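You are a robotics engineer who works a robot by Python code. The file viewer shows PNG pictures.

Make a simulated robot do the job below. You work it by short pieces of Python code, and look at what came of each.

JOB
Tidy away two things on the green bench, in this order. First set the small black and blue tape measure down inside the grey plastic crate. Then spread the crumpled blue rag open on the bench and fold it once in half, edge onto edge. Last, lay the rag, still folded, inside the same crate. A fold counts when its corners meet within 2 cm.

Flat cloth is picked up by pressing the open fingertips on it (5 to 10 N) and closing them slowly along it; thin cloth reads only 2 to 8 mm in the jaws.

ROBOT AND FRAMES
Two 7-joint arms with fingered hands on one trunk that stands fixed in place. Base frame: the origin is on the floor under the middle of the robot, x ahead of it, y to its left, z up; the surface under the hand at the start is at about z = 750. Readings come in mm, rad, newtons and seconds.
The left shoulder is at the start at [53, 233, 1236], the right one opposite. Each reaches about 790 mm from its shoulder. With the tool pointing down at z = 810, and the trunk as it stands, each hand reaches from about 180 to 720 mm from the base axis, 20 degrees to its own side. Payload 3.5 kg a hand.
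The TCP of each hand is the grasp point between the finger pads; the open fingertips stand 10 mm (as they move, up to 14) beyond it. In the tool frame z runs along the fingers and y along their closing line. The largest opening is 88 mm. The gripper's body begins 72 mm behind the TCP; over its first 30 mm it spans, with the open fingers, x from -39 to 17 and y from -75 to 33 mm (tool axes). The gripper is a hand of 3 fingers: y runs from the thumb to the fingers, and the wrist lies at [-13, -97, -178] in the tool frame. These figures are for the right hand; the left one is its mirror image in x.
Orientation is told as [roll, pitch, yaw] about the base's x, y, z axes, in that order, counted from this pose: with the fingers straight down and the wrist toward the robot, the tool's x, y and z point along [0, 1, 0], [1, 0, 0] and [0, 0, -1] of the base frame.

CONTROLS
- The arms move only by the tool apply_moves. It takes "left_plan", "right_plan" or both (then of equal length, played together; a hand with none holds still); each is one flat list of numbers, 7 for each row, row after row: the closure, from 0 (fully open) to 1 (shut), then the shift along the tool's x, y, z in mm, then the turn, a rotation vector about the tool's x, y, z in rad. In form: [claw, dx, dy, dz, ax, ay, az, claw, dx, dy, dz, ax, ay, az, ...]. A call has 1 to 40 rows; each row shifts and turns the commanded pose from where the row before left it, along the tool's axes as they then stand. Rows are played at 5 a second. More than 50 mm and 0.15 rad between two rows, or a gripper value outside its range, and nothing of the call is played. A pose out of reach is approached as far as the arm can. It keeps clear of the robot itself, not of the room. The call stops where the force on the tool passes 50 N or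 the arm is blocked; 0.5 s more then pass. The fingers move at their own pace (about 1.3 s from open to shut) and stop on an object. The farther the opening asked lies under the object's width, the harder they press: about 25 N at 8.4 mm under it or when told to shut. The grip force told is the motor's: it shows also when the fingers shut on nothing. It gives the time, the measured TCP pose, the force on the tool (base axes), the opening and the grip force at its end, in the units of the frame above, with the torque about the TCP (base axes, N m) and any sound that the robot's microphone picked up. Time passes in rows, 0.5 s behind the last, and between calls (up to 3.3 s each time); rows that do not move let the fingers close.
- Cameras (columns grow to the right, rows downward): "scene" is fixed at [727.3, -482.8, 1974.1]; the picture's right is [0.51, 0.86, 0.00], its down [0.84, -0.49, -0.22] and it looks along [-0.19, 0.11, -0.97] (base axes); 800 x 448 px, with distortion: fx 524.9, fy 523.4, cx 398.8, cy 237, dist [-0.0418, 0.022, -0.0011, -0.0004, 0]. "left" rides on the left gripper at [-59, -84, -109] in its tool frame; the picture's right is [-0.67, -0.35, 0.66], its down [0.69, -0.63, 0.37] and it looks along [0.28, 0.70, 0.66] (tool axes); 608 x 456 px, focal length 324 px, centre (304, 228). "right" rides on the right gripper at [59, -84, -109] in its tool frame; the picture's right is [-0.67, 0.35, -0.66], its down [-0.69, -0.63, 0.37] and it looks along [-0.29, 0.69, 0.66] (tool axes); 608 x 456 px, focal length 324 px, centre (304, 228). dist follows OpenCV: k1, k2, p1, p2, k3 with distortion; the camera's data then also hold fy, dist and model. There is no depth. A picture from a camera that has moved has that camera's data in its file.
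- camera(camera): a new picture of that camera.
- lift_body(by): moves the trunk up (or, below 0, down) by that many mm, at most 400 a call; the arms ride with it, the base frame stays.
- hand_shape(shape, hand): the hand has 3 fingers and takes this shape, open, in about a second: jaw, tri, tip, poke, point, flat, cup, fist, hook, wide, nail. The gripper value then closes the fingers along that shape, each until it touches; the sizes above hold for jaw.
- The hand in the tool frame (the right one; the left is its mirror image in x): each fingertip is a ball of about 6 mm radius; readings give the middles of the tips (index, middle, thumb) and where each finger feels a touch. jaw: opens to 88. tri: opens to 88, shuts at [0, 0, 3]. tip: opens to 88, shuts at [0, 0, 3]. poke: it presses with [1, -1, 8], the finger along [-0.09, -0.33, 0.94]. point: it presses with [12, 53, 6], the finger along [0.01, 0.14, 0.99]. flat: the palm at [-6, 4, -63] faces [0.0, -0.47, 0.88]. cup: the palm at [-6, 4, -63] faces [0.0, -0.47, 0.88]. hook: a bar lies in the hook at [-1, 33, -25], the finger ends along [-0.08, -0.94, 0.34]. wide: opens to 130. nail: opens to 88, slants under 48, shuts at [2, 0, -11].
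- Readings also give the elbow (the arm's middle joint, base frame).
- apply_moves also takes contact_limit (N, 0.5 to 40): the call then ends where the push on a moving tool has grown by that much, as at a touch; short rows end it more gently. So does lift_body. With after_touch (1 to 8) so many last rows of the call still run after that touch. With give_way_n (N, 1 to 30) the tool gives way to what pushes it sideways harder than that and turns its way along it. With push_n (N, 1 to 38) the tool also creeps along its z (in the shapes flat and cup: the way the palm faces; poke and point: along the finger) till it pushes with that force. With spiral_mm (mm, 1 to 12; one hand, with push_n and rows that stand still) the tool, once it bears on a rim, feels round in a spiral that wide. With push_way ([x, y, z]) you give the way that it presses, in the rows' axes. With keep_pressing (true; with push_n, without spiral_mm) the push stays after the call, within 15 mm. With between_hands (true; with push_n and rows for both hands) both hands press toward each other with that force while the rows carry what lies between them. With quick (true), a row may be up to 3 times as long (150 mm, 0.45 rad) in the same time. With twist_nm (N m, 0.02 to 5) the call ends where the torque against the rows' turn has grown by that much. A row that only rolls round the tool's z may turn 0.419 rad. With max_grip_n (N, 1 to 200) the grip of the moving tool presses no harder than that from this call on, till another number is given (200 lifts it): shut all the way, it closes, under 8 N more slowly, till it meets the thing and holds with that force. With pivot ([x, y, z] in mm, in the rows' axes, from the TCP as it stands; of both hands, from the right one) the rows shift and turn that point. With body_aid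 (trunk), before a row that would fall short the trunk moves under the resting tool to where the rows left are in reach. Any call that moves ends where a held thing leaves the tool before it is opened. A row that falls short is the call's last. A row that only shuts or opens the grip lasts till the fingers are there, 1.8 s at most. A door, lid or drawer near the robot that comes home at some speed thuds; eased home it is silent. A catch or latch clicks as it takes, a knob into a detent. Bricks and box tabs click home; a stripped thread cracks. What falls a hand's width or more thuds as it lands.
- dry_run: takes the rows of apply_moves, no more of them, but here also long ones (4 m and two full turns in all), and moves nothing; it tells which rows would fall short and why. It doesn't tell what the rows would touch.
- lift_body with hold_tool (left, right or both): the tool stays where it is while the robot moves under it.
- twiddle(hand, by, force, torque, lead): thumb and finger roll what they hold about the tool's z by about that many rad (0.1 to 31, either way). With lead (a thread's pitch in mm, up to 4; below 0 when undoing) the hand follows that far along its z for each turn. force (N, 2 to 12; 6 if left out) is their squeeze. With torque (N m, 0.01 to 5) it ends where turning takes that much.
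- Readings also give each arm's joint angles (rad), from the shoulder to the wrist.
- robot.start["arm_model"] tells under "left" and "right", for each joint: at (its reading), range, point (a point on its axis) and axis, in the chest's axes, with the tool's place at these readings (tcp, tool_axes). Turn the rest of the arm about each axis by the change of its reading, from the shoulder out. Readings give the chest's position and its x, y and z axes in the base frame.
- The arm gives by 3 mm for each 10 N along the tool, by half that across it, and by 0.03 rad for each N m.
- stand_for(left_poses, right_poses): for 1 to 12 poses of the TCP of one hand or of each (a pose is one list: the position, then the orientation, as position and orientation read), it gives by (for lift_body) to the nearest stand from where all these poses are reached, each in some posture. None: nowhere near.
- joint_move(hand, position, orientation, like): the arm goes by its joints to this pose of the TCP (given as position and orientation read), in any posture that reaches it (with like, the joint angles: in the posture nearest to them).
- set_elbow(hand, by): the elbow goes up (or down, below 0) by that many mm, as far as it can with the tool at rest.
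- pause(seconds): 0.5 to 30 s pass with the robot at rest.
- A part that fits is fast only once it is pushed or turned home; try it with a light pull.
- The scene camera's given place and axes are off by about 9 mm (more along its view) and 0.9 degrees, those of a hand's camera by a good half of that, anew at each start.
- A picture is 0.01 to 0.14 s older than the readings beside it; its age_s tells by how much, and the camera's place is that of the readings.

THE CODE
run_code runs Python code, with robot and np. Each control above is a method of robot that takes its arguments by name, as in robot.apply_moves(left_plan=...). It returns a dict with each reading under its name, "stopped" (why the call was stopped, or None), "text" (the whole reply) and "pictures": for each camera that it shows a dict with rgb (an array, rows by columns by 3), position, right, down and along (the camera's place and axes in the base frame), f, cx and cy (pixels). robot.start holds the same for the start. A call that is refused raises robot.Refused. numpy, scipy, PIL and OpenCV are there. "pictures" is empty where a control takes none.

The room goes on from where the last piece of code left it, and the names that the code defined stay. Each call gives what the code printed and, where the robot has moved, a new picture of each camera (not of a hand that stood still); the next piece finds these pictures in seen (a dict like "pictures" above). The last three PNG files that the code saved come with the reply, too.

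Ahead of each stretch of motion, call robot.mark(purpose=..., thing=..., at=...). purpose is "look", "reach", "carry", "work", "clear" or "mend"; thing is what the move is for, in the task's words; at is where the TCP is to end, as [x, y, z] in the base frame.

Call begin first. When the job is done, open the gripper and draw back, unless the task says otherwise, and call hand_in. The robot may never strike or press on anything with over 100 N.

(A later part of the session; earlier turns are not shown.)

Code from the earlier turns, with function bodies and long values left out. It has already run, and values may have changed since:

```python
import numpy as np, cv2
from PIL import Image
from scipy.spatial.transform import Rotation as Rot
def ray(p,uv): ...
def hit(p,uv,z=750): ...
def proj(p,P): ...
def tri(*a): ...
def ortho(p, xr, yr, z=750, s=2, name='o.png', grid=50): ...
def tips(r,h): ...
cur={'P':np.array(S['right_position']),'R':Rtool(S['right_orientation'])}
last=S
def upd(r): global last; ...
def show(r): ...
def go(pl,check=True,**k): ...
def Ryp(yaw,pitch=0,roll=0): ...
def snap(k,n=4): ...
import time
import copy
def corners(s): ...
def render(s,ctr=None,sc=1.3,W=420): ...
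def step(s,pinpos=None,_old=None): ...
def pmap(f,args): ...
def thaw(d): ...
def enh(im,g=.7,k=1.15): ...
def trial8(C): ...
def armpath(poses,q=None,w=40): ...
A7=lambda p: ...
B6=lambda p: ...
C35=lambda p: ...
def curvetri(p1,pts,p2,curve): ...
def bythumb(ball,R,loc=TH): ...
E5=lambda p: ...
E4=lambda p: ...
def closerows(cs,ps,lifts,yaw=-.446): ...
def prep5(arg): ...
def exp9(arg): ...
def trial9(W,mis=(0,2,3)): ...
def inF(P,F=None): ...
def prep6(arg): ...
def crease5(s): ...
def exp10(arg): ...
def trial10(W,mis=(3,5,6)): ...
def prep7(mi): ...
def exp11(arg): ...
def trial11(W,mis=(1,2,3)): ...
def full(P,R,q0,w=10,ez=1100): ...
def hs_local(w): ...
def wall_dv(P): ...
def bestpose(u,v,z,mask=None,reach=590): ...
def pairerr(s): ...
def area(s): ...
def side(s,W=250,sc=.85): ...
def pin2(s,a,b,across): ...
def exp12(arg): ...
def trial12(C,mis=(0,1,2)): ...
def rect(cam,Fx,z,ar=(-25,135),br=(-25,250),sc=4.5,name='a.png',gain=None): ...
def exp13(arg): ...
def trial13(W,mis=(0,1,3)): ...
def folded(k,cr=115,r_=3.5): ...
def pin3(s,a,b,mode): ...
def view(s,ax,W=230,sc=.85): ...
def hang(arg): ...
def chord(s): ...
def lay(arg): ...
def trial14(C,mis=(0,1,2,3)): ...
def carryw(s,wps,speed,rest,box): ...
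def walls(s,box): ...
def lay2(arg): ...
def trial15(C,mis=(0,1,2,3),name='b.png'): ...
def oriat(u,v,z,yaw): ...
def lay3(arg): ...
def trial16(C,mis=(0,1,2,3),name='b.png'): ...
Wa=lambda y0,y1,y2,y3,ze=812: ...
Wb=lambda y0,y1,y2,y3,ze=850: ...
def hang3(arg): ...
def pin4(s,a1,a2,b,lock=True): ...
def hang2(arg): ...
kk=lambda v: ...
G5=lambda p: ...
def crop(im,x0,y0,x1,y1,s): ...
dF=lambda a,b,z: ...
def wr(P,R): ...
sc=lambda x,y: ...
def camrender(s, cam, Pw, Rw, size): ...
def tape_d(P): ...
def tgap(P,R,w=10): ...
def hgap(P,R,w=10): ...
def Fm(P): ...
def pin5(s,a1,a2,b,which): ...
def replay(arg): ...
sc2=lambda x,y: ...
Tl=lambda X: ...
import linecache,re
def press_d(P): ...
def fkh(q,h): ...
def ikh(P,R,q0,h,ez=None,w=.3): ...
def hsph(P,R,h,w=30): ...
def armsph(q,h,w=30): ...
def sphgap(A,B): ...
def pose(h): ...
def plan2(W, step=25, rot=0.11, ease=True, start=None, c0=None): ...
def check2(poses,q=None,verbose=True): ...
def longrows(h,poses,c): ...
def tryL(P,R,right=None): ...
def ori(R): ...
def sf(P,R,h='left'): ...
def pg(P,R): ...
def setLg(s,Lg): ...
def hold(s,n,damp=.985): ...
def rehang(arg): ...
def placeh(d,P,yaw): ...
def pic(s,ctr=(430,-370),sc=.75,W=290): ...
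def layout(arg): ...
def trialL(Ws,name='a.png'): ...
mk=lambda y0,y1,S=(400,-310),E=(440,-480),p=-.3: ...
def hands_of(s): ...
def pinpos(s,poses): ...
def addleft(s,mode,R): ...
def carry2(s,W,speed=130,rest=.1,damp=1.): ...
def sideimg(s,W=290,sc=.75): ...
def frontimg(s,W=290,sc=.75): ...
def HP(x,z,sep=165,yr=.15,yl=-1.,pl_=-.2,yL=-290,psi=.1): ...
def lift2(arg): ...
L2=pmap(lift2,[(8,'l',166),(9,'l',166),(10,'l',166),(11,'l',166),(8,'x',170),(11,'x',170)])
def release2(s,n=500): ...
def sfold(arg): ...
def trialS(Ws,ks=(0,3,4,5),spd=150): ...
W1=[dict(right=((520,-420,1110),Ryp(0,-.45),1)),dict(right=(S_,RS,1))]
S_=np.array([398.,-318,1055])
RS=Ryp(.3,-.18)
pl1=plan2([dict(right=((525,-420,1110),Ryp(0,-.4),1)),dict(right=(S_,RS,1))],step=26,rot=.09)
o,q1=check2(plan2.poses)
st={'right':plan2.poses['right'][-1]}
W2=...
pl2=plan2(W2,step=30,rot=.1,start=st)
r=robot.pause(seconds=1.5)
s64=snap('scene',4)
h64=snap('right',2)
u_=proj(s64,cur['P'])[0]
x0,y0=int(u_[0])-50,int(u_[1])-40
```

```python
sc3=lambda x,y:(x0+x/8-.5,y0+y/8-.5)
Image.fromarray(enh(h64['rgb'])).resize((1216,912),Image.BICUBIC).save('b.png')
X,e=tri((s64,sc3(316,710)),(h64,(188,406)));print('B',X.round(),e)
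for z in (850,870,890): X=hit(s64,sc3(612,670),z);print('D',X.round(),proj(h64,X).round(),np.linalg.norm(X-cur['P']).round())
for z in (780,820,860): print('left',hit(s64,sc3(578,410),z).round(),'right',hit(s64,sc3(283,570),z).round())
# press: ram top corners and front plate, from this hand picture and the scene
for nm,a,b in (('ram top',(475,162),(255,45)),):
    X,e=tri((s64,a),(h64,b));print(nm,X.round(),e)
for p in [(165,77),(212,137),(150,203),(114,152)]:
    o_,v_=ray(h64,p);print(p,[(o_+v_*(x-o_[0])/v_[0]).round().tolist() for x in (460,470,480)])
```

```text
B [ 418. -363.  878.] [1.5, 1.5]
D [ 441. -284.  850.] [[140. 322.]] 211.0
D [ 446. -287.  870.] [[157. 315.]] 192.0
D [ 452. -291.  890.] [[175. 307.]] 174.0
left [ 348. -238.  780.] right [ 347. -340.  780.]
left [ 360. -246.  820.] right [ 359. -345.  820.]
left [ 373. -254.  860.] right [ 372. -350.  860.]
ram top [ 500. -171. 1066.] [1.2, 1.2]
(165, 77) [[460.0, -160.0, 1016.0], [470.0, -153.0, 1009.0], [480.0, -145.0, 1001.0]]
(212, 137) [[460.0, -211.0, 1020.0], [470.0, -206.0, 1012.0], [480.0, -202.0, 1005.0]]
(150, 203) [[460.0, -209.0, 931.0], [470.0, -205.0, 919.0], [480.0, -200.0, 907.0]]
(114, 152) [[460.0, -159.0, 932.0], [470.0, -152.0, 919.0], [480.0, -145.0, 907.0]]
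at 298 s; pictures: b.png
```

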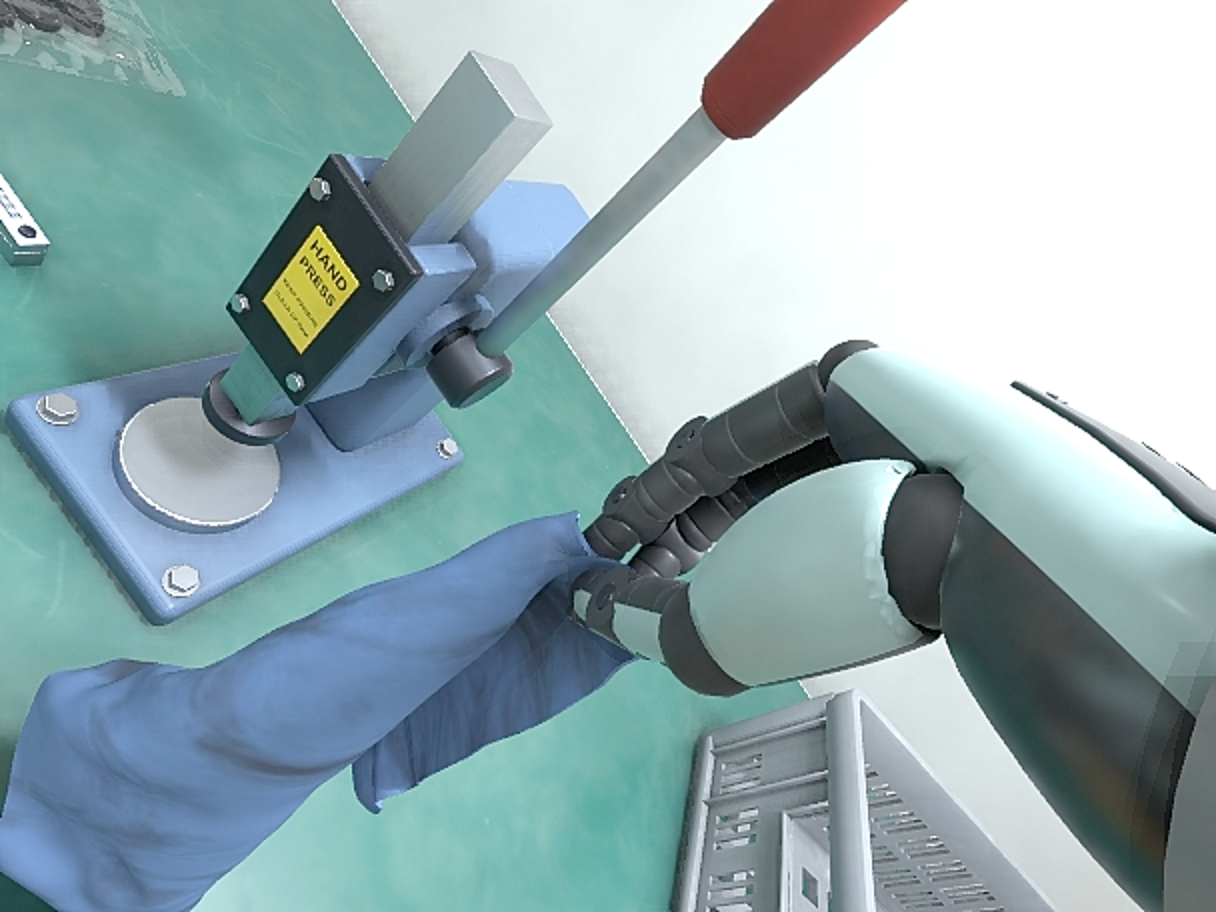

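```python
W2=[dict(right=((396,-301,1000),RS,1)),dict(right=((399,-318,940),RS,1)),dict(right=((412,-392,862),Ryp(.28,-.1),1)),dict(right=((423,-460,797),Ryp(.25,0),1))]
pl2=plan2(W2,step=28,rot=.1);o,q2=check2(plan2.poses)
robot.mark(purpose='mend',thing='blue rag',at=[423,-460,797])
r=go(pl2['right_plan']);print(last['right_joint angles'])
s65=snap('scene',5);h65=snap('right',3)
ortho(s65,(260,560),(-540,-190),z=754,s=3.5,name='a.png');Image.fromarray(enh(Image.open('a.png'))).save('a.png')
Image.fromarray(enh(h65['rgb'])).resize((1216,912),Image.BICUBIC).save('b.png')
```

```text
ik,Lpress,Robst,LR [(0, 77, 96, 193), (0, 77, 95, 199), (0, 77, 98, 213), (0, 77, 103, 235), (0, 77, 107, 257), (0, 77, 113, 280), (0, 77, 125, 303), (4, 77, 136, 318), (11, 77, 147, 330), (14, 77, 161, 346), (15, 77, 175, 359), (13, 77, 157, 360), (10, 77, 148, 361)] 
 elbows {'left': [384.0, 187.0, 1131.0], 'right': [59.0, -500.0, 966.0]} {'left': [2.86, 0.54, -1.23, 1.02, 2.44, -2.37, 1.97], 'right': [2.11, 2.54, -1.57, 2.19, 2.26, -1.16, 0.14]}
right hand would fall short: row 9, 10, 11, 12 (row 9: joint 2 at its end (1 is at the shoulder); short by 16.0 mm and 0.017 rad; another posture of the arm reaches the last pose; with body_aid the robot looks for a place from which the rows are in reach)
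right fingertips at the last pose, as now bent (base frame): [[428.0, -451.0, 795.0], [432.0, -466.0, 796.0], [419.0, -459.0, 797.0]]
Traceback (most recent call last):
  File "code194", line 4, in <module>
    r=go(pl2['right_plan']);print(last['right_joint angles'])
  File "code8", line 37, in go
    if 'every row is in reach' not in t: print(t); raise RuntimeError('not in reach')
                                                   ^^^^^^^^^^^^^^^^^^^^^^^^^^^^^^^^^^
RuntimeError: not in reach
at 298 s; pictures: scene
```

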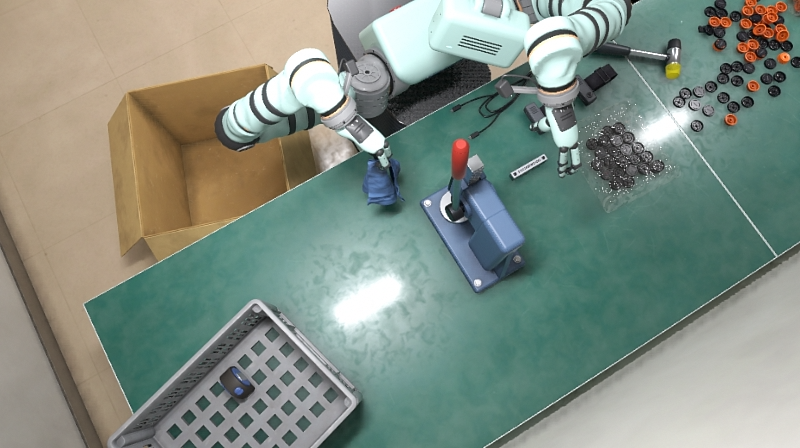

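```python
for y1,y2,p1,p2,dx in [(.15,.05,-.03,.05,0),(.1,-.1,-.05,0,0),(.2,.15,.05,.12,5),(.28,.25,-.05,0,15)]:
    W2=[dict(right=((396,-301,1000),RS,1)),dict(right=((399,-318,940),Ryp(.28,-.13),1)),dict(right=((412+dx*.7,-392,862),Ryp(y1,p1),1)),dict(right=((423+dx,-460,797),Ryp(y2,p2),1))]
    pl2=plan2(W2,step=28,rot=.1);o,q2=check2(plan2.poses,verbose=False);print([x[0] for x in o],q2['right'].round(2),robot.dry_run(**pl2)['text'].split('\n')[0][:130])
pp=lambda P,R:[float(x) for x in P]+ori(R)
for yr,pr in [(.15,0),(0,0),(-.2,0),(0,.15),(.15,.2)]:
    Ls=[pp((420,-295,762),Ryp(-.8,0)),pp((430,-290,950),Ryp(-.8,-.35,-.2)),pp((315,-285,832),Ryp(-.9,-.25,-.15)),pp((405,-288,768),Ryp(-.8,-.05,-.1))]
    Rs_=[pp((423,-460,797),Ryp(yr,0)),pp((447,-455,950),Ryp(yr,0)),pp((332,-450,832),Ryp(yr,pr)),pp((422,-453,768),Ryp(yr,0))]
    print(yr,pr,robot.stand_for(left_poses=Ls,right_poses=Rs_)['text'],[robot.stand_for(right_poses=[x])['by'] for x in Rs_])
print([robot.stand_for(left_poses=[x])['by'] for x in Ls])
```

```text
[0, 0, 0, 0, 0, 0, 0, 0, 1, 5, 8, 8, 7] [ 2.2  2.5 -1.6  2.2  2.1 -1.2  0.5] right hand would fall short: row 11 (row 11: joint 2 at its end (1 is at the shoulder); short by 9.0 mm and 0.017 rad; another pos
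[0, 0, 0, 0, 0, 0, 0, 0, 3, 9, 13, 14, 14] [ 2.2  2.5 -1.6  2.3  2.  -1.3  0.8] right hand would fall short: row 10, 11, 12 (row 10: joint 2 at its end (1 is at the shoulder); short by 8.0 mm and 0.017 rad; ano
[0, 0, 0, 0, 0, 0, 0, 0, 0, 0, 0, 0, 0] [ 2.3  2.5 -1.6  2.2  2.2 -1.4  0.4] every row is in reach
[0, 0, 0, 0, 0, 0, 0, 0, 0, 1, 2, 1, 0] [ 2.2  2.5 -1.6  2.2  2.2 -1.1  0.1] every row is in reach
0.15 0 by: 100.0 [0.0, 0.0, 0.0, 0.0]
0 0 by: 100.0 [0.0, 0.0, 0.0, 0.0]
-0.2 0 by: 100.0 [0.0, 0.0, 0.0, 0.0]
0 0.15 by: 100.0 [0.0, 0.0, 0.0, 0.0]
0.15 0.2 by: 100.0 [0.0, 0.0, 0.0, 0.0]
[100.0, 100.0, 100.0, 100.0]
at 298 s; pictures: scene
```

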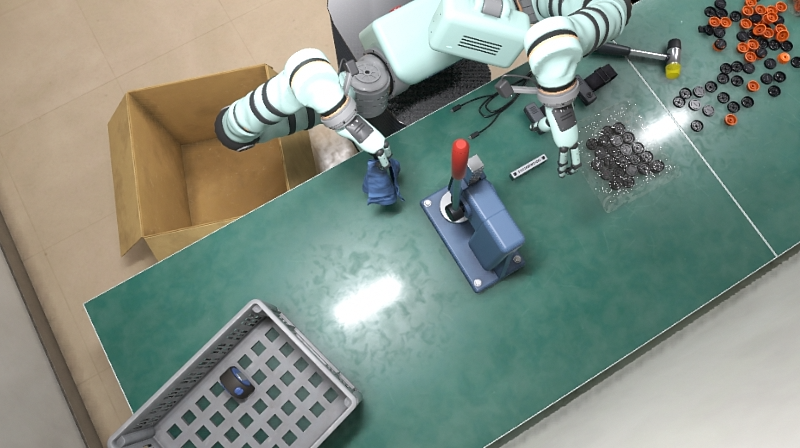

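```python
st0=robot.start;print(st0['chest position'],st0['chest axes'],st0.get('trunk travel left (down, up)'),last['chest position'],last.get('trunk travel left (down, up)'))
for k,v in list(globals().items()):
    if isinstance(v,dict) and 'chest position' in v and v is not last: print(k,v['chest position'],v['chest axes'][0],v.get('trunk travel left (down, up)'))
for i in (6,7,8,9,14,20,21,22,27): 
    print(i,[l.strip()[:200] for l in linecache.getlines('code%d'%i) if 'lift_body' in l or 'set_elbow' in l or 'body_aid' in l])
```

```text
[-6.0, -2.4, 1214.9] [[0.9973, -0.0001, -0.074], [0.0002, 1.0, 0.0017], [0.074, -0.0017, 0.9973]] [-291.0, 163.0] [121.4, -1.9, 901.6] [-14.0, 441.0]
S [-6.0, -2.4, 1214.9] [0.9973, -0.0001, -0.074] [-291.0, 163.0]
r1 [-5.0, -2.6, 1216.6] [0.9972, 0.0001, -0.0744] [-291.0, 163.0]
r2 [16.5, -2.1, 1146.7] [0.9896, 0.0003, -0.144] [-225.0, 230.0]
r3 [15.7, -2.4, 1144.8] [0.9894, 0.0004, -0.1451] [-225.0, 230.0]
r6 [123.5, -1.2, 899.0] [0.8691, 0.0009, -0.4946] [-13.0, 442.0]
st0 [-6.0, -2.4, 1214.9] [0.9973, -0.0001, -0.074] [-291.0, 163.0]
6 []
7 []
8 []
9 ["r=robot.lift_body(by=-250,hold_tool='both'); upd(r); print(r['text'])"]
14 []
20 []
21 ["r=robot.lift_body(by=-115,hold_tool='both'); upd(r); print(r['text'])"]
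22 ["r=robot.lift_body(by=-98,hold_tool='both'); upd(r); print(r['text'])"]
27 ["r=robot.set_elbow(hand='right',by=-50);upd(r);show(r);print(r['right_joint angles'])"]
at 298 s; pictures: none, as the robot has not moved
```

```python
def chest_at(by):
    d=14+by;xs=[13,225,291];f=lambda y:float(np.polyval(np.polyfit(xs,y,2),d));th=f([.516,.144,.074])
    return {'chest position':[f([123,16.5,-6]),-2,f([900,1146,1215])],'chest axes':Rot.from_euler('y',th).as_matrix().T.tolist()}
def withchest(by,fn):
    global last
    keep=last;last=dict(keep);last.update(chest_at(by))
    try: return fn()
    finally: last=keep
W2=[dict(right=((396,-301,1000),RS,1)),dict(right=((400,-318,940),Ryp(.28,-.13),1)),dict(right=((420,-392,862),Ryp(.27,0),1)),dict(right=((436,-460,797),Ryp(.25,.08),1))]
pl2=plan2(W2,step=28,rot=.1);o,q2=check2(plan2.poses);E_=plan2.poses['right'][-1];Lpark=pose('left')
def seq(by,psi=.25,pr=.3,yr=.25):
    q=dict(q2)
    for b in np.linspace(0,by,4): o,q=withchest(b,lambda:check2({'right':[E_],'left':[Lpark]},q,False))
    print('after lift',o,q['right'].round(2),withchest(by,lambda:fkh(q['right'],'right')[2][[1,3]].round().tolist()))
    e=np.array([np.sin(psi),-np.cos(psi),0])*166;two=lambda L,Rl,Rr:dict(left=(np.array(L,float),Rl,1),right=(np.array(L)+e,Rr,1))
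    WS=[[dict(left=((430,-90,1080),Ryp(-.35,-.1),1),right=E_+(1,)),dict(left=((395,-220,940),Ryp(-.7,-.2,-.1),1),right=E_+(1,)),dict(left=((418,-298,763),Ryp(-.8,0),1),right=E_+(1,))],
        [two((425,-285,950),Ryp(-.8,-.35,-.2),Ryp(yr,0))],[two((312,-312,832),Ryp(-.9,-.25,-.15),Ryp(yr,pr))],[two((402,-290,768),Ryp(-.8,-.05,-.1),Ryp(yr,0))]]
    st={'left':Lpark,'right':E_}
    for W in WS:
        plan2(W,step=40,rot=.145,ease=False,start=st);st={h:plan2.poses[h][-1] for h in st};o,q=withchest(by,lambda:check2(plan2.poses,q))
seq(100)
```

```text
ik,Lpress,Robst,LR [(0, 77, 96, 193), (0, 77, 95, 199), (0, 77, 97, 213), (0, 77, 102, 234), (0, 77, 105, 256), (0, 77, 111, 273), (0, 77, 119, 288), (0, 77, 132, 306), (0, 77, 147, 324), (0, 77, 162, 343), (0, 77, 176, 359), (0, 77, 156, 359), (0, 77, 146, 359)] 
 elbows {'left': [384.0, 187.0, 1131.0], 'right': [77.0, -512.0, 932.0]} {'left': [2.86, 0.54, -1.23, 1.02, 2.44, -2.37, 1.97], 'right': [2.36, 2.5, -1.69, 2.17, 2.2, -1.37, 0.3]}
after lift [(0, 75, 146, 334)] [ 2.3  2.2 -2.3  2.   1.8 -0.8  0.2] [[126.0, -231.0, 1037.0], [89.0, -529.0, 1074.0]]
ik,Lpress,Robst,LR [(0, 72, 146, 288), (0, 60, 146, 245), (0, 47, 146, 211), (0, 34, 146, 188), (0, 24, 146, 163), (0, 29, 146, 135), (0, 36, 146, 110), (0, 42, 146, 92), (0, 51, 146, 86), (0, 55, 146, 88), (0, 62, 146, 99), (0, 54, 146, 117), (0, 46, 146, 113), (0, 42, 146, 106)] 
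 elbows {'left': [374.0, 65.0, 980.0], 'right': [89.0, -529.0, 1074.0]} {'left': [1.85, -0.13, -1.4, 1.21, 1.24, -1.29, 1.46], 'right': [2.29, 2.2, -2.33, 2.05, 1.79, -0.79, 0.19]}
ik,Lpress,Robst,LR [(0, 43, 148, 111), (0, 49, 155, 115), (0, 46, 166, 118), (0, 43, 181, 116), (0, 42, 183, 114)] 
 elbows {'left': [413.0, 134.0, 1039.0], 'right': [96.0, -528.0, 1081.0]} {'left': [1.95, 0.17, -1.15, 1.64, 1.12, -1.29, 1.63], 'right': [2.4, 2.2, -1.92, 2.0, 2.11, -1.26, 0.37]}
ik,Lpress,Robst,LR [(0, 63, 186, 94), (0, 85, 179, 77), (0, 106, 175, 66), (0, 124, 172, 61), (0, 133, 174, 61)] 
 elbows {'left': [383.0, 78.0, 985.0], 'right': [32.0, -518.0, 1057.0]} {'left': [1.85, -0.08, -1.35, 1.67, 0.97, -1.39, 1.84], 'right': [2.24, 2.41, -2.08, 2.17, 2.0, -1.33, 0.3]}
ik,Lpress,Robst,LR [(0, 100, 164, 92), (0, 71, 157, 105), (0, 49, 153, 108)] 
 elbows {'left': [387.0, 90.0, 971.0], 'right': [95.0, -530.0, 1065.0]} {'left': [1.8, -0.05, -1.4, 1.38, 1.15, -1.26, 1.57], 'right': [2.39, 2.19, -2.54, 2.04, 1.61, -0.58, 0.2]}
at 298 s; pictures: none, as the robot has not moved
```

```python
pl2=plan2(W2,step=28,rot=.1)
robot.mark(purpose='mend',thing='blue rag',at=[436,-460,797])
r=go(pl2['right_plan']);print(last['right_joint angles'])
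s65=snap('scene',5);h65=snap('right',3)
ortho(s65,(260,560),(-540,-190),z=754,s=3.5,name='a.png');Image.fromarray(enh(Image.open('a.png'))).save('a.png')
Image.fromarray(enh(h65['rgb'])).resize((1216,912),Image.BICUBIC).save('b.png')
```

```text
t 301.3 stopped None P [435.2, -458.0, 798.7] o [0.005, 0.082, 0.249] F [-0.1, 0.9, -0.5] w 5.5 g 14.6 elbow [72.8, -510.6, 935.0]
   right joints allow a turn about the tool's z of: [1.745, -0.873]
[2.337, 2.496, -1.658, 2.18, 2.218, -1.382, 0.319]
at 301 s; pictures: scene, right, a.png, b.png
```

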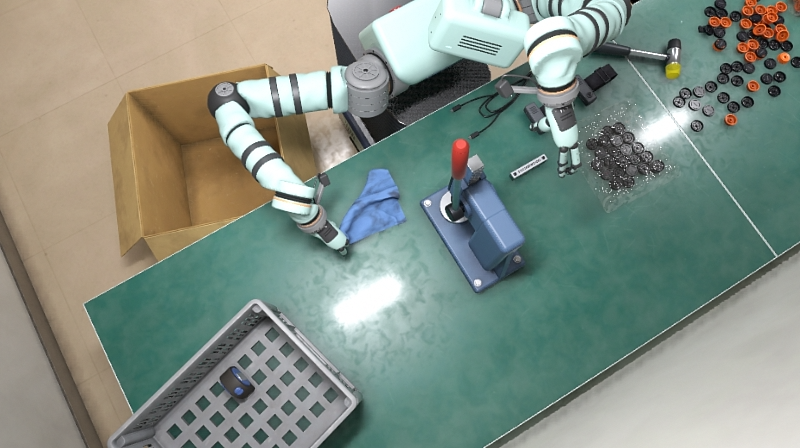

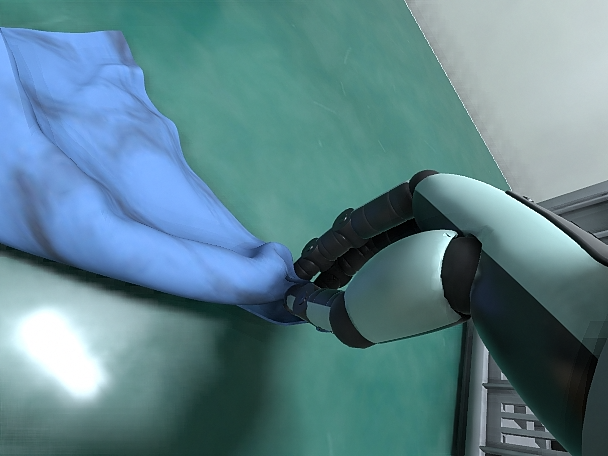

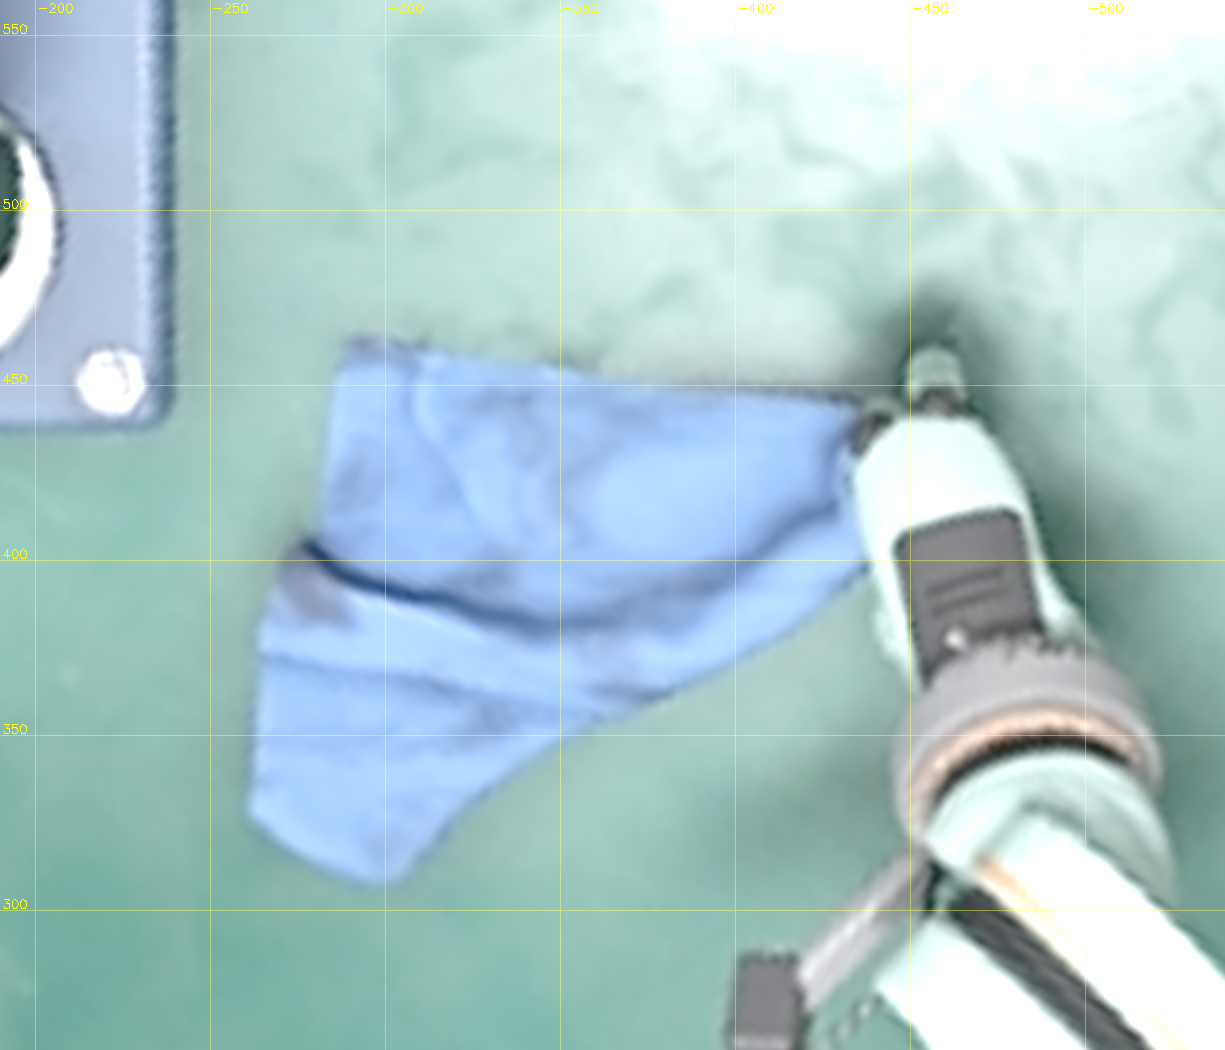

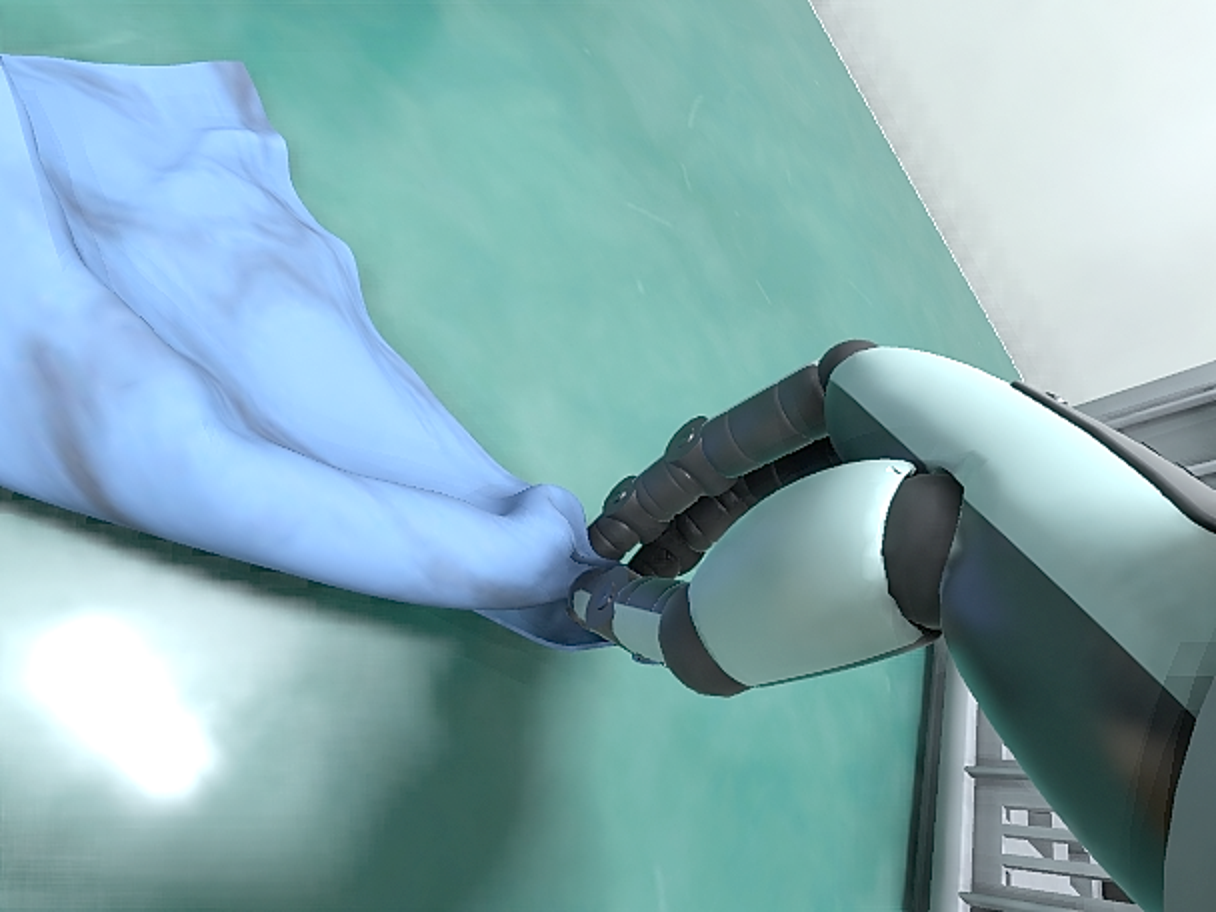

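```python
for o_ in [(-.6,-.05,-.15),(-.5,-.06,-.2),(-.7,-.04,-.1),(-.8,-.03,0),(-.35,-.06,-.3)]:
    print(o_,sf((436,-308,762),Ryp(*o_)),pg((436,-308,762),Ryp(*o_)))
robot.mark(purpose='mend',thing='blue rag',at=[float(x) for x in cur['P']])
r=robot.lift_body(by=110,hold_tool='both');upd(r);show(r);print(r['text'])
```

```text
(-0.6, -0.05, -0.15) 100.0 39
(-0.5, -0.06, -0.2) 100.0 38
(-0.7, -0.04, -0.1) 100.0 38
(-0.8, -0.03, 0) 100.0 39
(-0.35, -0.06, -0.3) 100.0 33
t 303.7 stopped None P [435.4, -457.5, 796.8] o [0.005, 0.082, 0.249] F [-0.6, 0.4, 0.1] w 5.5 g 14.0 elbow [92.7, -528.9, 1094.9]
time: 303.7
left_position: [557.1, -54.2, 1106.3]
left_orientation: [0.003, 0.003, -0.001]
left_ft_force: [-0.4, 0.0, -0.2]
left_moment: [0.0, -0.01, 0.06]
left_width: 87.6
left_grasp_force: 0.2
left_shape: jaw
left_fingertips: [[-4.3, 49.4, 2.2], [9.1, 50.4, 3.4], [0.3, -49.9, 0.6]]
left_joint angles: [2.337, 0.583, -1.227, 1.358, 2.098, -2.039, 1.953]
left_elbow: [379.7, 224.3, 1206.6]
right_position: [435.4, -457.5, 796.8]
right_orientation: [0.005, 0.082, 0.249]
right_ft_force: [-0.6, 0.4, 0.1]
right_moment: [-0.01, 0.0, 0.0]
right_width: 5.5
right_grasp_force: 14.0
right_shape: wide
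right_fingertips: [[5.5, 8.5, 3.4], [-9.5, 8.6, 2.4], [0.5, -4.0, 1.4]]
right_joint angles: [2.253, 2.155, -2.358, 2.04, 1.752, -0.719, 0.201]
right_elbow: [92.7, -528.9, 1094.9]
trunk travel left (down, up): [-124.0, 331.0]
chest position: [60.9, -3.1, 1035.3]
chest axes: [[0.9571, 0.0006, -0.2896], [0.0, 1.0, 0.0019], [0.2896, -0.0018, 0.9571]]
at 304 s; pictures: scene
```

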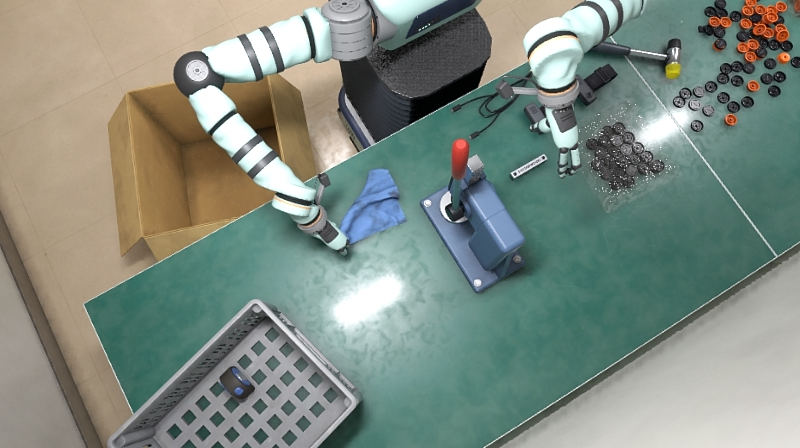

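```python
E_=pose('right');RLg=Ryp(-.6,-.05,-.15);PLg=np.array([436.,-308,762])
WL=[dict(left=((435,-70,1060),Ryp(-.25,-.08,-.03),.2)),dict(left=((388,-195,935),Ryp(-.5,-.12,-.1),.45)),dict(left=((420,-292,815),Ryp(-.6,-.07,-.15),.6)),dict(left=(PLg+[0,0,20],RLg,.6))]
plL=plan2(WL,step=38,rot=.12,c0={'left':0});o,qL=check2(plan2.poses);print(len(plL['left_plan'])//7,robot.dry_run(**plL)['text'])
def drytwo(seqs):
    k={}
    for h in ('left','right'): k[h+'_plan']=longrows(h,[w[h][:2] for w in seqs],1.)
    return robot.dry_run(**k)['text'].split('\n')[0]
def two(L,Rl,Rr,psi=.2,sep=166,dz=0): return dict(left=(np.array(L,float),Rl,1),right=(np.array(L)+np.array([np.sin(psi),-np.cos(psi),0])*sep+[0,0,dz],Rr,1))
pre=[dict(left=w['left'],right=E_) for w in WL]+[dict(left=(PLg,RLg),right=E_)]
for yl,rl in ((-.6,-.15),(-.6,-.3),(-.75,-.2)):
  for yr,pr in ((.2,0),(.2,.2)):
    sq=[two((428,-295,850),Ryp(yl,-.15,rl),Ryp(yr,0)),two((425,-283,985),Ryp(yl,-.3,rl),Ryp(yr,0)),two((425,-283,946),Ryp(yl,-.3,rl),Ryp(yr,0)),two((372,-293,895),Ryp(yl,-.2,rl),Ryp(yr,pr/2)),two((310,-305,830),Ryp(yl,-.15,rl),Ryp(yr,pr)),two((345,-299,815),Ryp(yl,-.1,rl),Ryp(yr,pr/2)),two((395,-289,768),Ryp(-.6,-.05,-.15),Ryp(yr,0))]
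    print(yl,rl,yr,pr,drytwo(pre+sq)[:260])
```

```text
ik,Lpress,Robst,LR [(0, 84, 149, 310), (0, 74, 149, 267), (0, 66, 149, 230), (0, 58, 149, 201), (0, 49, 149, 177), (0, 37, 149, 149), (0, 34, 149, 121), (0, 41, 149, 99), (0, 44, 149, 87), (0, 47, 149, 89), (0, 51, 149, 102), (0, 54, 149, 122), (0, 52, 149, 109), (0, 47, 149, 90), (0, 45, 149, 83)] 
 elbows {'left': [372.0, 68.0, 996.0], 'right': [95.0, -530.0, 1093.0]} {'left': [1.84, -0.12, -1.42, 1.17, 1.17, -1.21, 1.68], 'right': [2.25, 2.15, -2.36, 2.04, 1.75, -0.72, 0.2]}
15 every row is in reach
left fingertips at the last pose, as now bent (base frame): [[472.0, -341.0, 787.0], [481.0, -330.0, 784.0], [393.0, -281.0, 782.0]]
-0.6 -0.15 0.2 0 left hand would fall short: row 10 (row 10: the arm would meet the robot's body; short by 21.0 mm and 0.017 rad; another posture of the arm reaches the last pose; with body_aid the robot looks for a place from which the rows are in reach)
-0.6 -0.15 0.2 0.2 left hand would fall short: row 10 (row 10: the arm would meet the robot's body; short by 21.0 mm and 0.017 rad; another posture of the arm reaches the last pose; with body_aid the robot looks for a place from which the rows are in reach)
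-0.6 -0.3 0.2 0 every row is in reach
-0.6 -0.3 0.2 0.2 every row is in reach
-0.75 -0.2 0.2 0 every row is in reach
-0.75 -0.2 0.2 0.2 every row is in reach
at 304 s; pictures: scene
```

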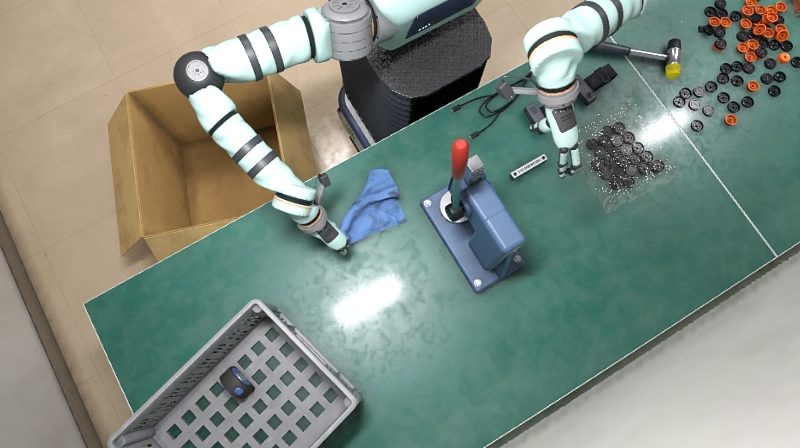

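```python
def show2(r):
    print('t',r['time'],'stopped',r['stopped'])
    for h in ('left','right'): print(' ',h,'P',r[h+'_position'],'o',r[h+'_orientation'],'F',r[h+'_ft_force'],'w',r[h+'_width'],'g',r[h+'_grasp_force'],'elbow',r[h+'_elbow'],'q',np.round(r[h+'_joint angles'],2).tolist())
def go2(pl,check=True,**k):
    if check:
        t=robot.dry_run(**pl)['text']
        if 'every row is in reach' not in t: print(t); raise RuntimeError('not in reach')
    r=robot.apply_moves(**pl,**k);upd(r);show2(r);return r
robot.mark(purpose='mend',thing='blue rag',at=[float(x) for x in PLg])
r=go2(plL);print(last['left_fingertips'],tips(last,'left'));print(check2({'left':[pose('left')]})[0])
l66=snap('left',3);s66=snap('scene',3);h66=snap('right',2)
Image.fromarray(enh(l66['rgb'])).resize((1216,912),Image.BICUBIC).save('b.png')
A_=[ortho(c,(380,490),(-370,-260),z=756,s=6,name=None,grid=0) for c in (l66,h66,s65)]
A_=np.hstack([enh(x) for x in A_]).copy()
for k in range(3):
    for t_ in tips(last,'left'): cv2.circle(A_,(int((-260-t_[1])*6)+660*k,int((490-t_[0])*6)),8,(255,0,0),2)
Image.fromarray(A_).save('a.png')
```

```text
t 307.9 stopped None
  left P [435.0, -309.2, 784.9] o [-0.152, -0.049, -0.598] F [-0.1, -0.3, -0.6] w 35.7 g 0.0 elbow [369.4, 68.2, 1015.3] q [1.9, -0.11, -1.48, 1.19, 1.21, -1.16, 1.72]
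  right P [435.5, -458.0, 797.2] o [0.005, 0.081, 0.248] F [0.0, -0.5, -0.5] w 5.5 g 14.0 elbow [92.7, -528.9, 1094.9] q [2.28, 2.15, -2.38, 2.04, 1.74, -0.72, 0.21]
[[-4.4, 22.8, 3.0], [9.4, 23.9, 3.3], [-0.3, -23.3, 2.4]] [[ 451.2 -326.1  783.7]
 [ 459.9 -315.5  781.4]
 [ 415.5 -296.7  781.4]]
ik,Lpress,Robst,LR [(0, 47, 150, 81)] 
 elbows {'left': [371.0, 64.0, 1012.0], 'right': [94.0, -531.0, 1092.0]} {'left': [1.9, -0.12, -1.48, 1.17, 1.21, -1.15, 1.7], 'right': [2.28, 2.15, -2.38, 2.04, 1.74, -0.72, 0.21]}
[(0, 47, 150, 81)]
at 308 s; pictures: scene, left, b.png, a.png
```

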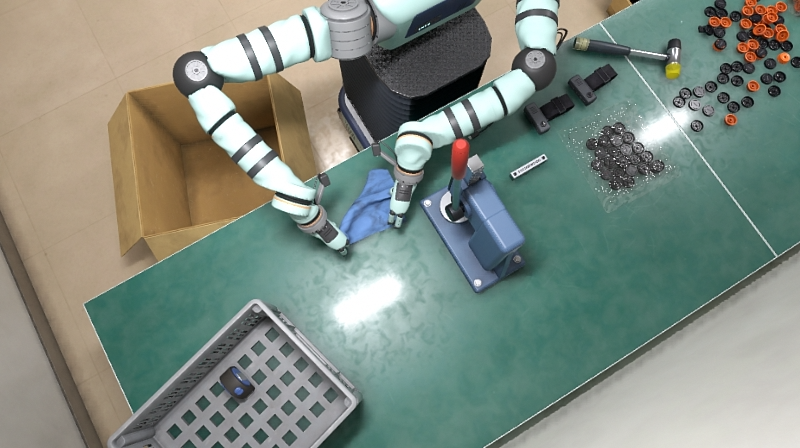

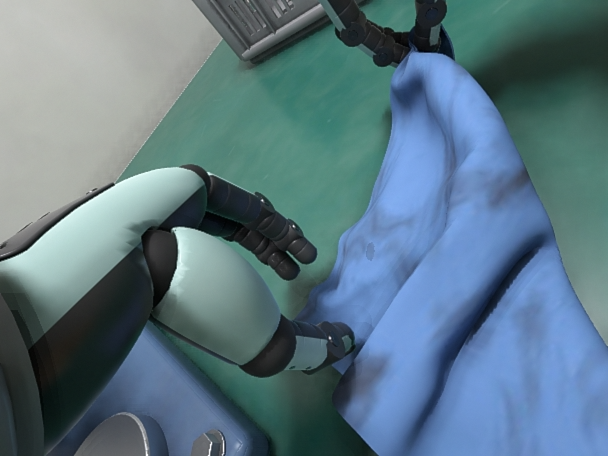

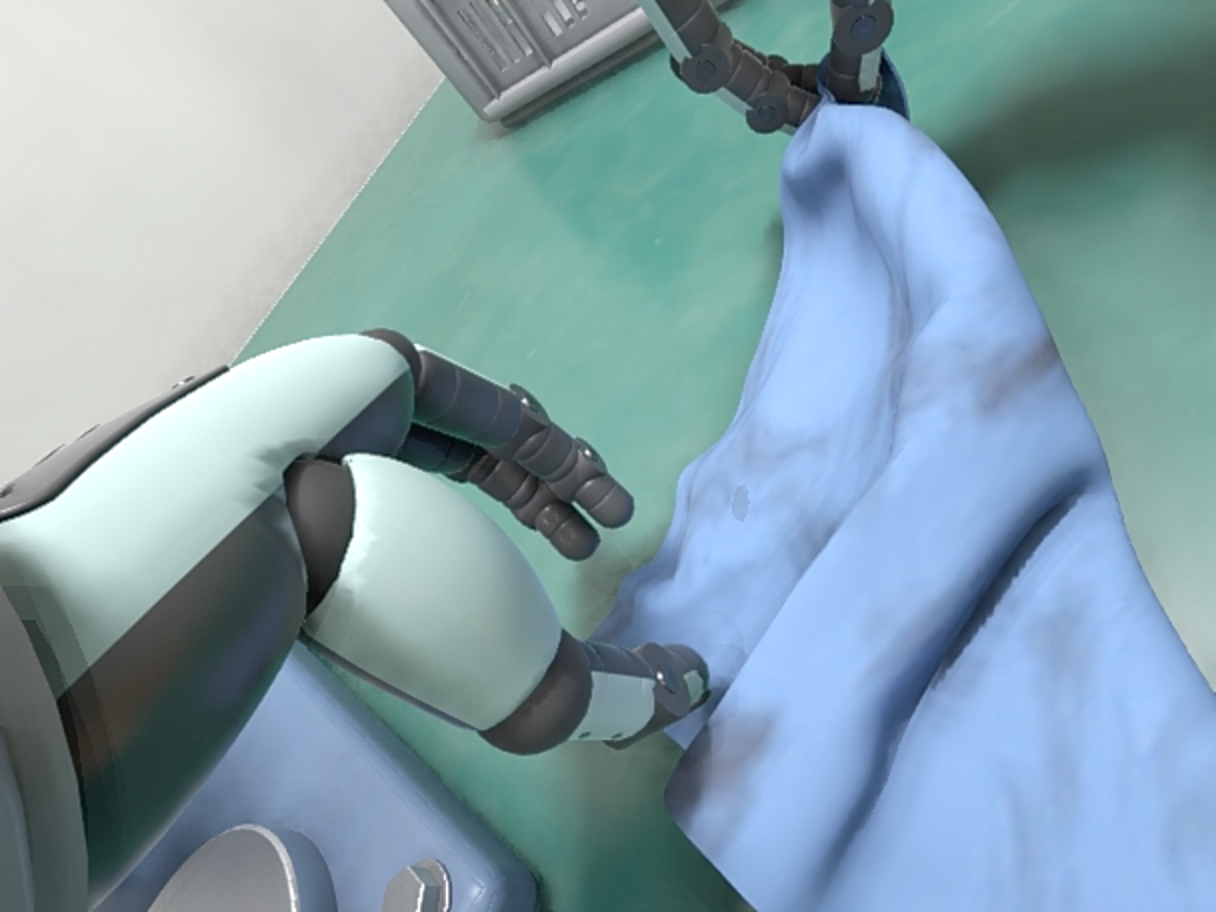

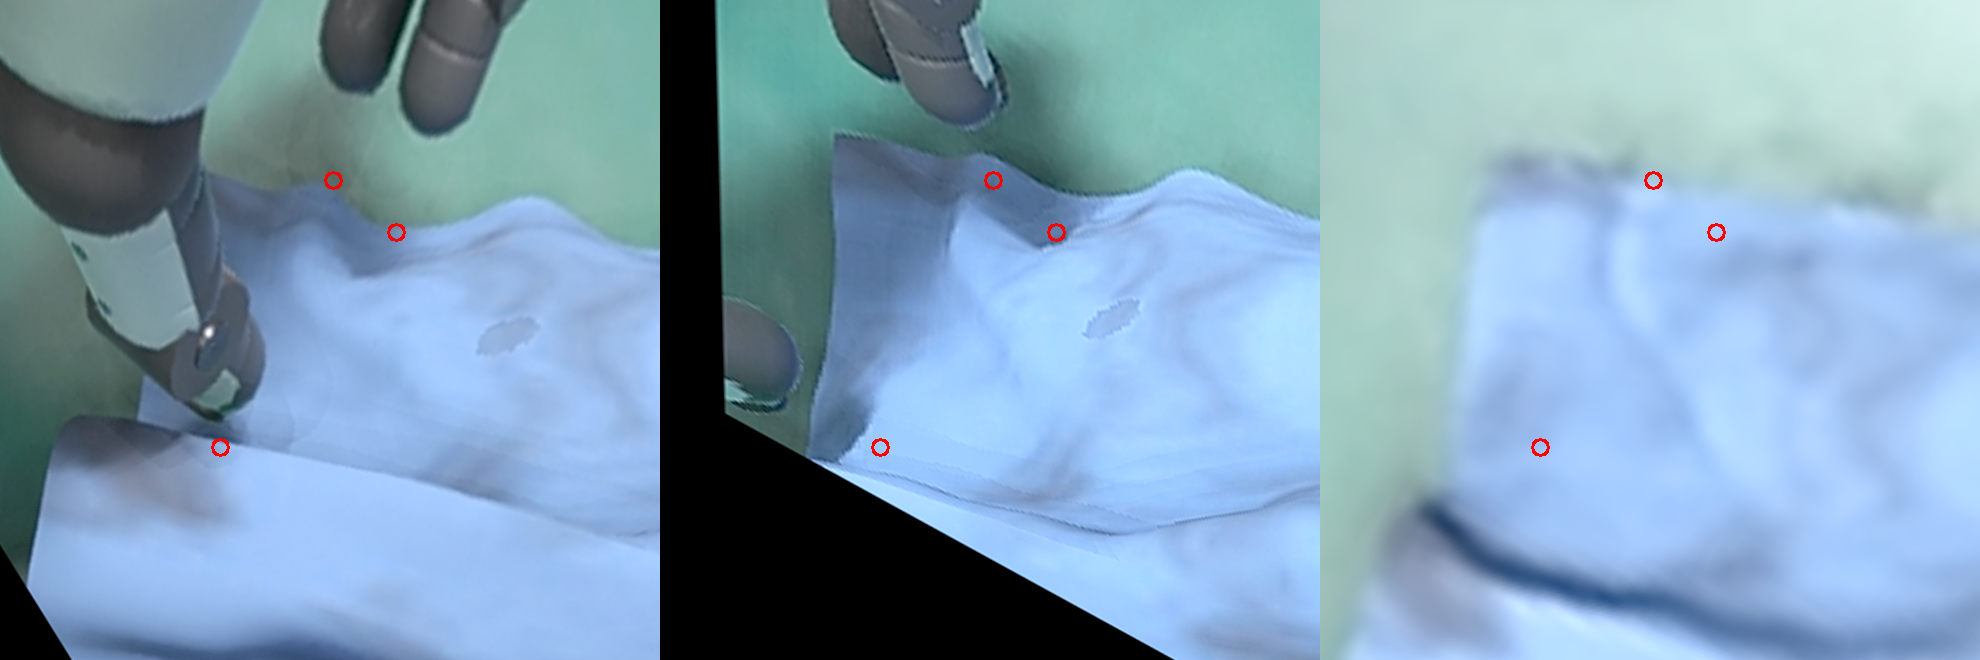

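```python
RLg=Ryp(-.6,-.03,-.13);PLg=np.array([429.5,-305.5,762])
robot.mark(purpose='mend',thing='blue rag',at=[float(x) for x in PLg])
pl=plan2([dict(left=(PLg+[0,0,10],RLg,.61)),dict(left=(PLg+[0,0,-7],RLg,.61))],step=5,ease=False)
r=go2(pl,contact_limit=3);print(last['left_fingertips'],tips(last,'left'))
l67=snap('left',3);h67=snap('right',2)
Image.fromarray(crop(l67['rgb'],220,180,440,400,5)).save('b.png')
A_=[ortho(c,(380,490),(-370,-260),z=756,s=6,name=None,grid=0) for c in (l67,h67)]
Image.fromarray(np.hstack([enh(x) for x in A_])).save('a.png')
```

```text
t 309.9 stopped stopped in row 7 (left hand): the force on the tool changed by as much as was asked; the commanded pose now lies on the row's line, as far along as the tool got
  left P [429.8, -305.1, 761.6] o [-0.133, -0.031, -0.6] F [0.3, -0.5, 1.2] w 35.5 g 0.0 elbow [366.7, 61.0, 1002.5] q [1.87, -0.13, -1.51, 1.17, 1.19, -1.16, 1.72]
  right P [435.5, -458.2, 797.1] o [0.005, 0.082, 0.249] F [-0.4, 0.3, 0.4] w 5.5 g 14.0 elbow [92.7, -528.9, 1094.9] q [2.28, 2.15, -2.38, 2.04, 1.74, -0.72, 0.21]
[[-4.4, 22.8, 3.0], [8.7, 22.6, 2.7], [-0.3, -23.3, 2.4]] [[ 446.  -321.9  759.9]
 [ 453.2 -311.1  758.5]
 [ 410.3 -292.5  758.5]]
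at 310 s; pictures: scene, left, b.png, a.png
```

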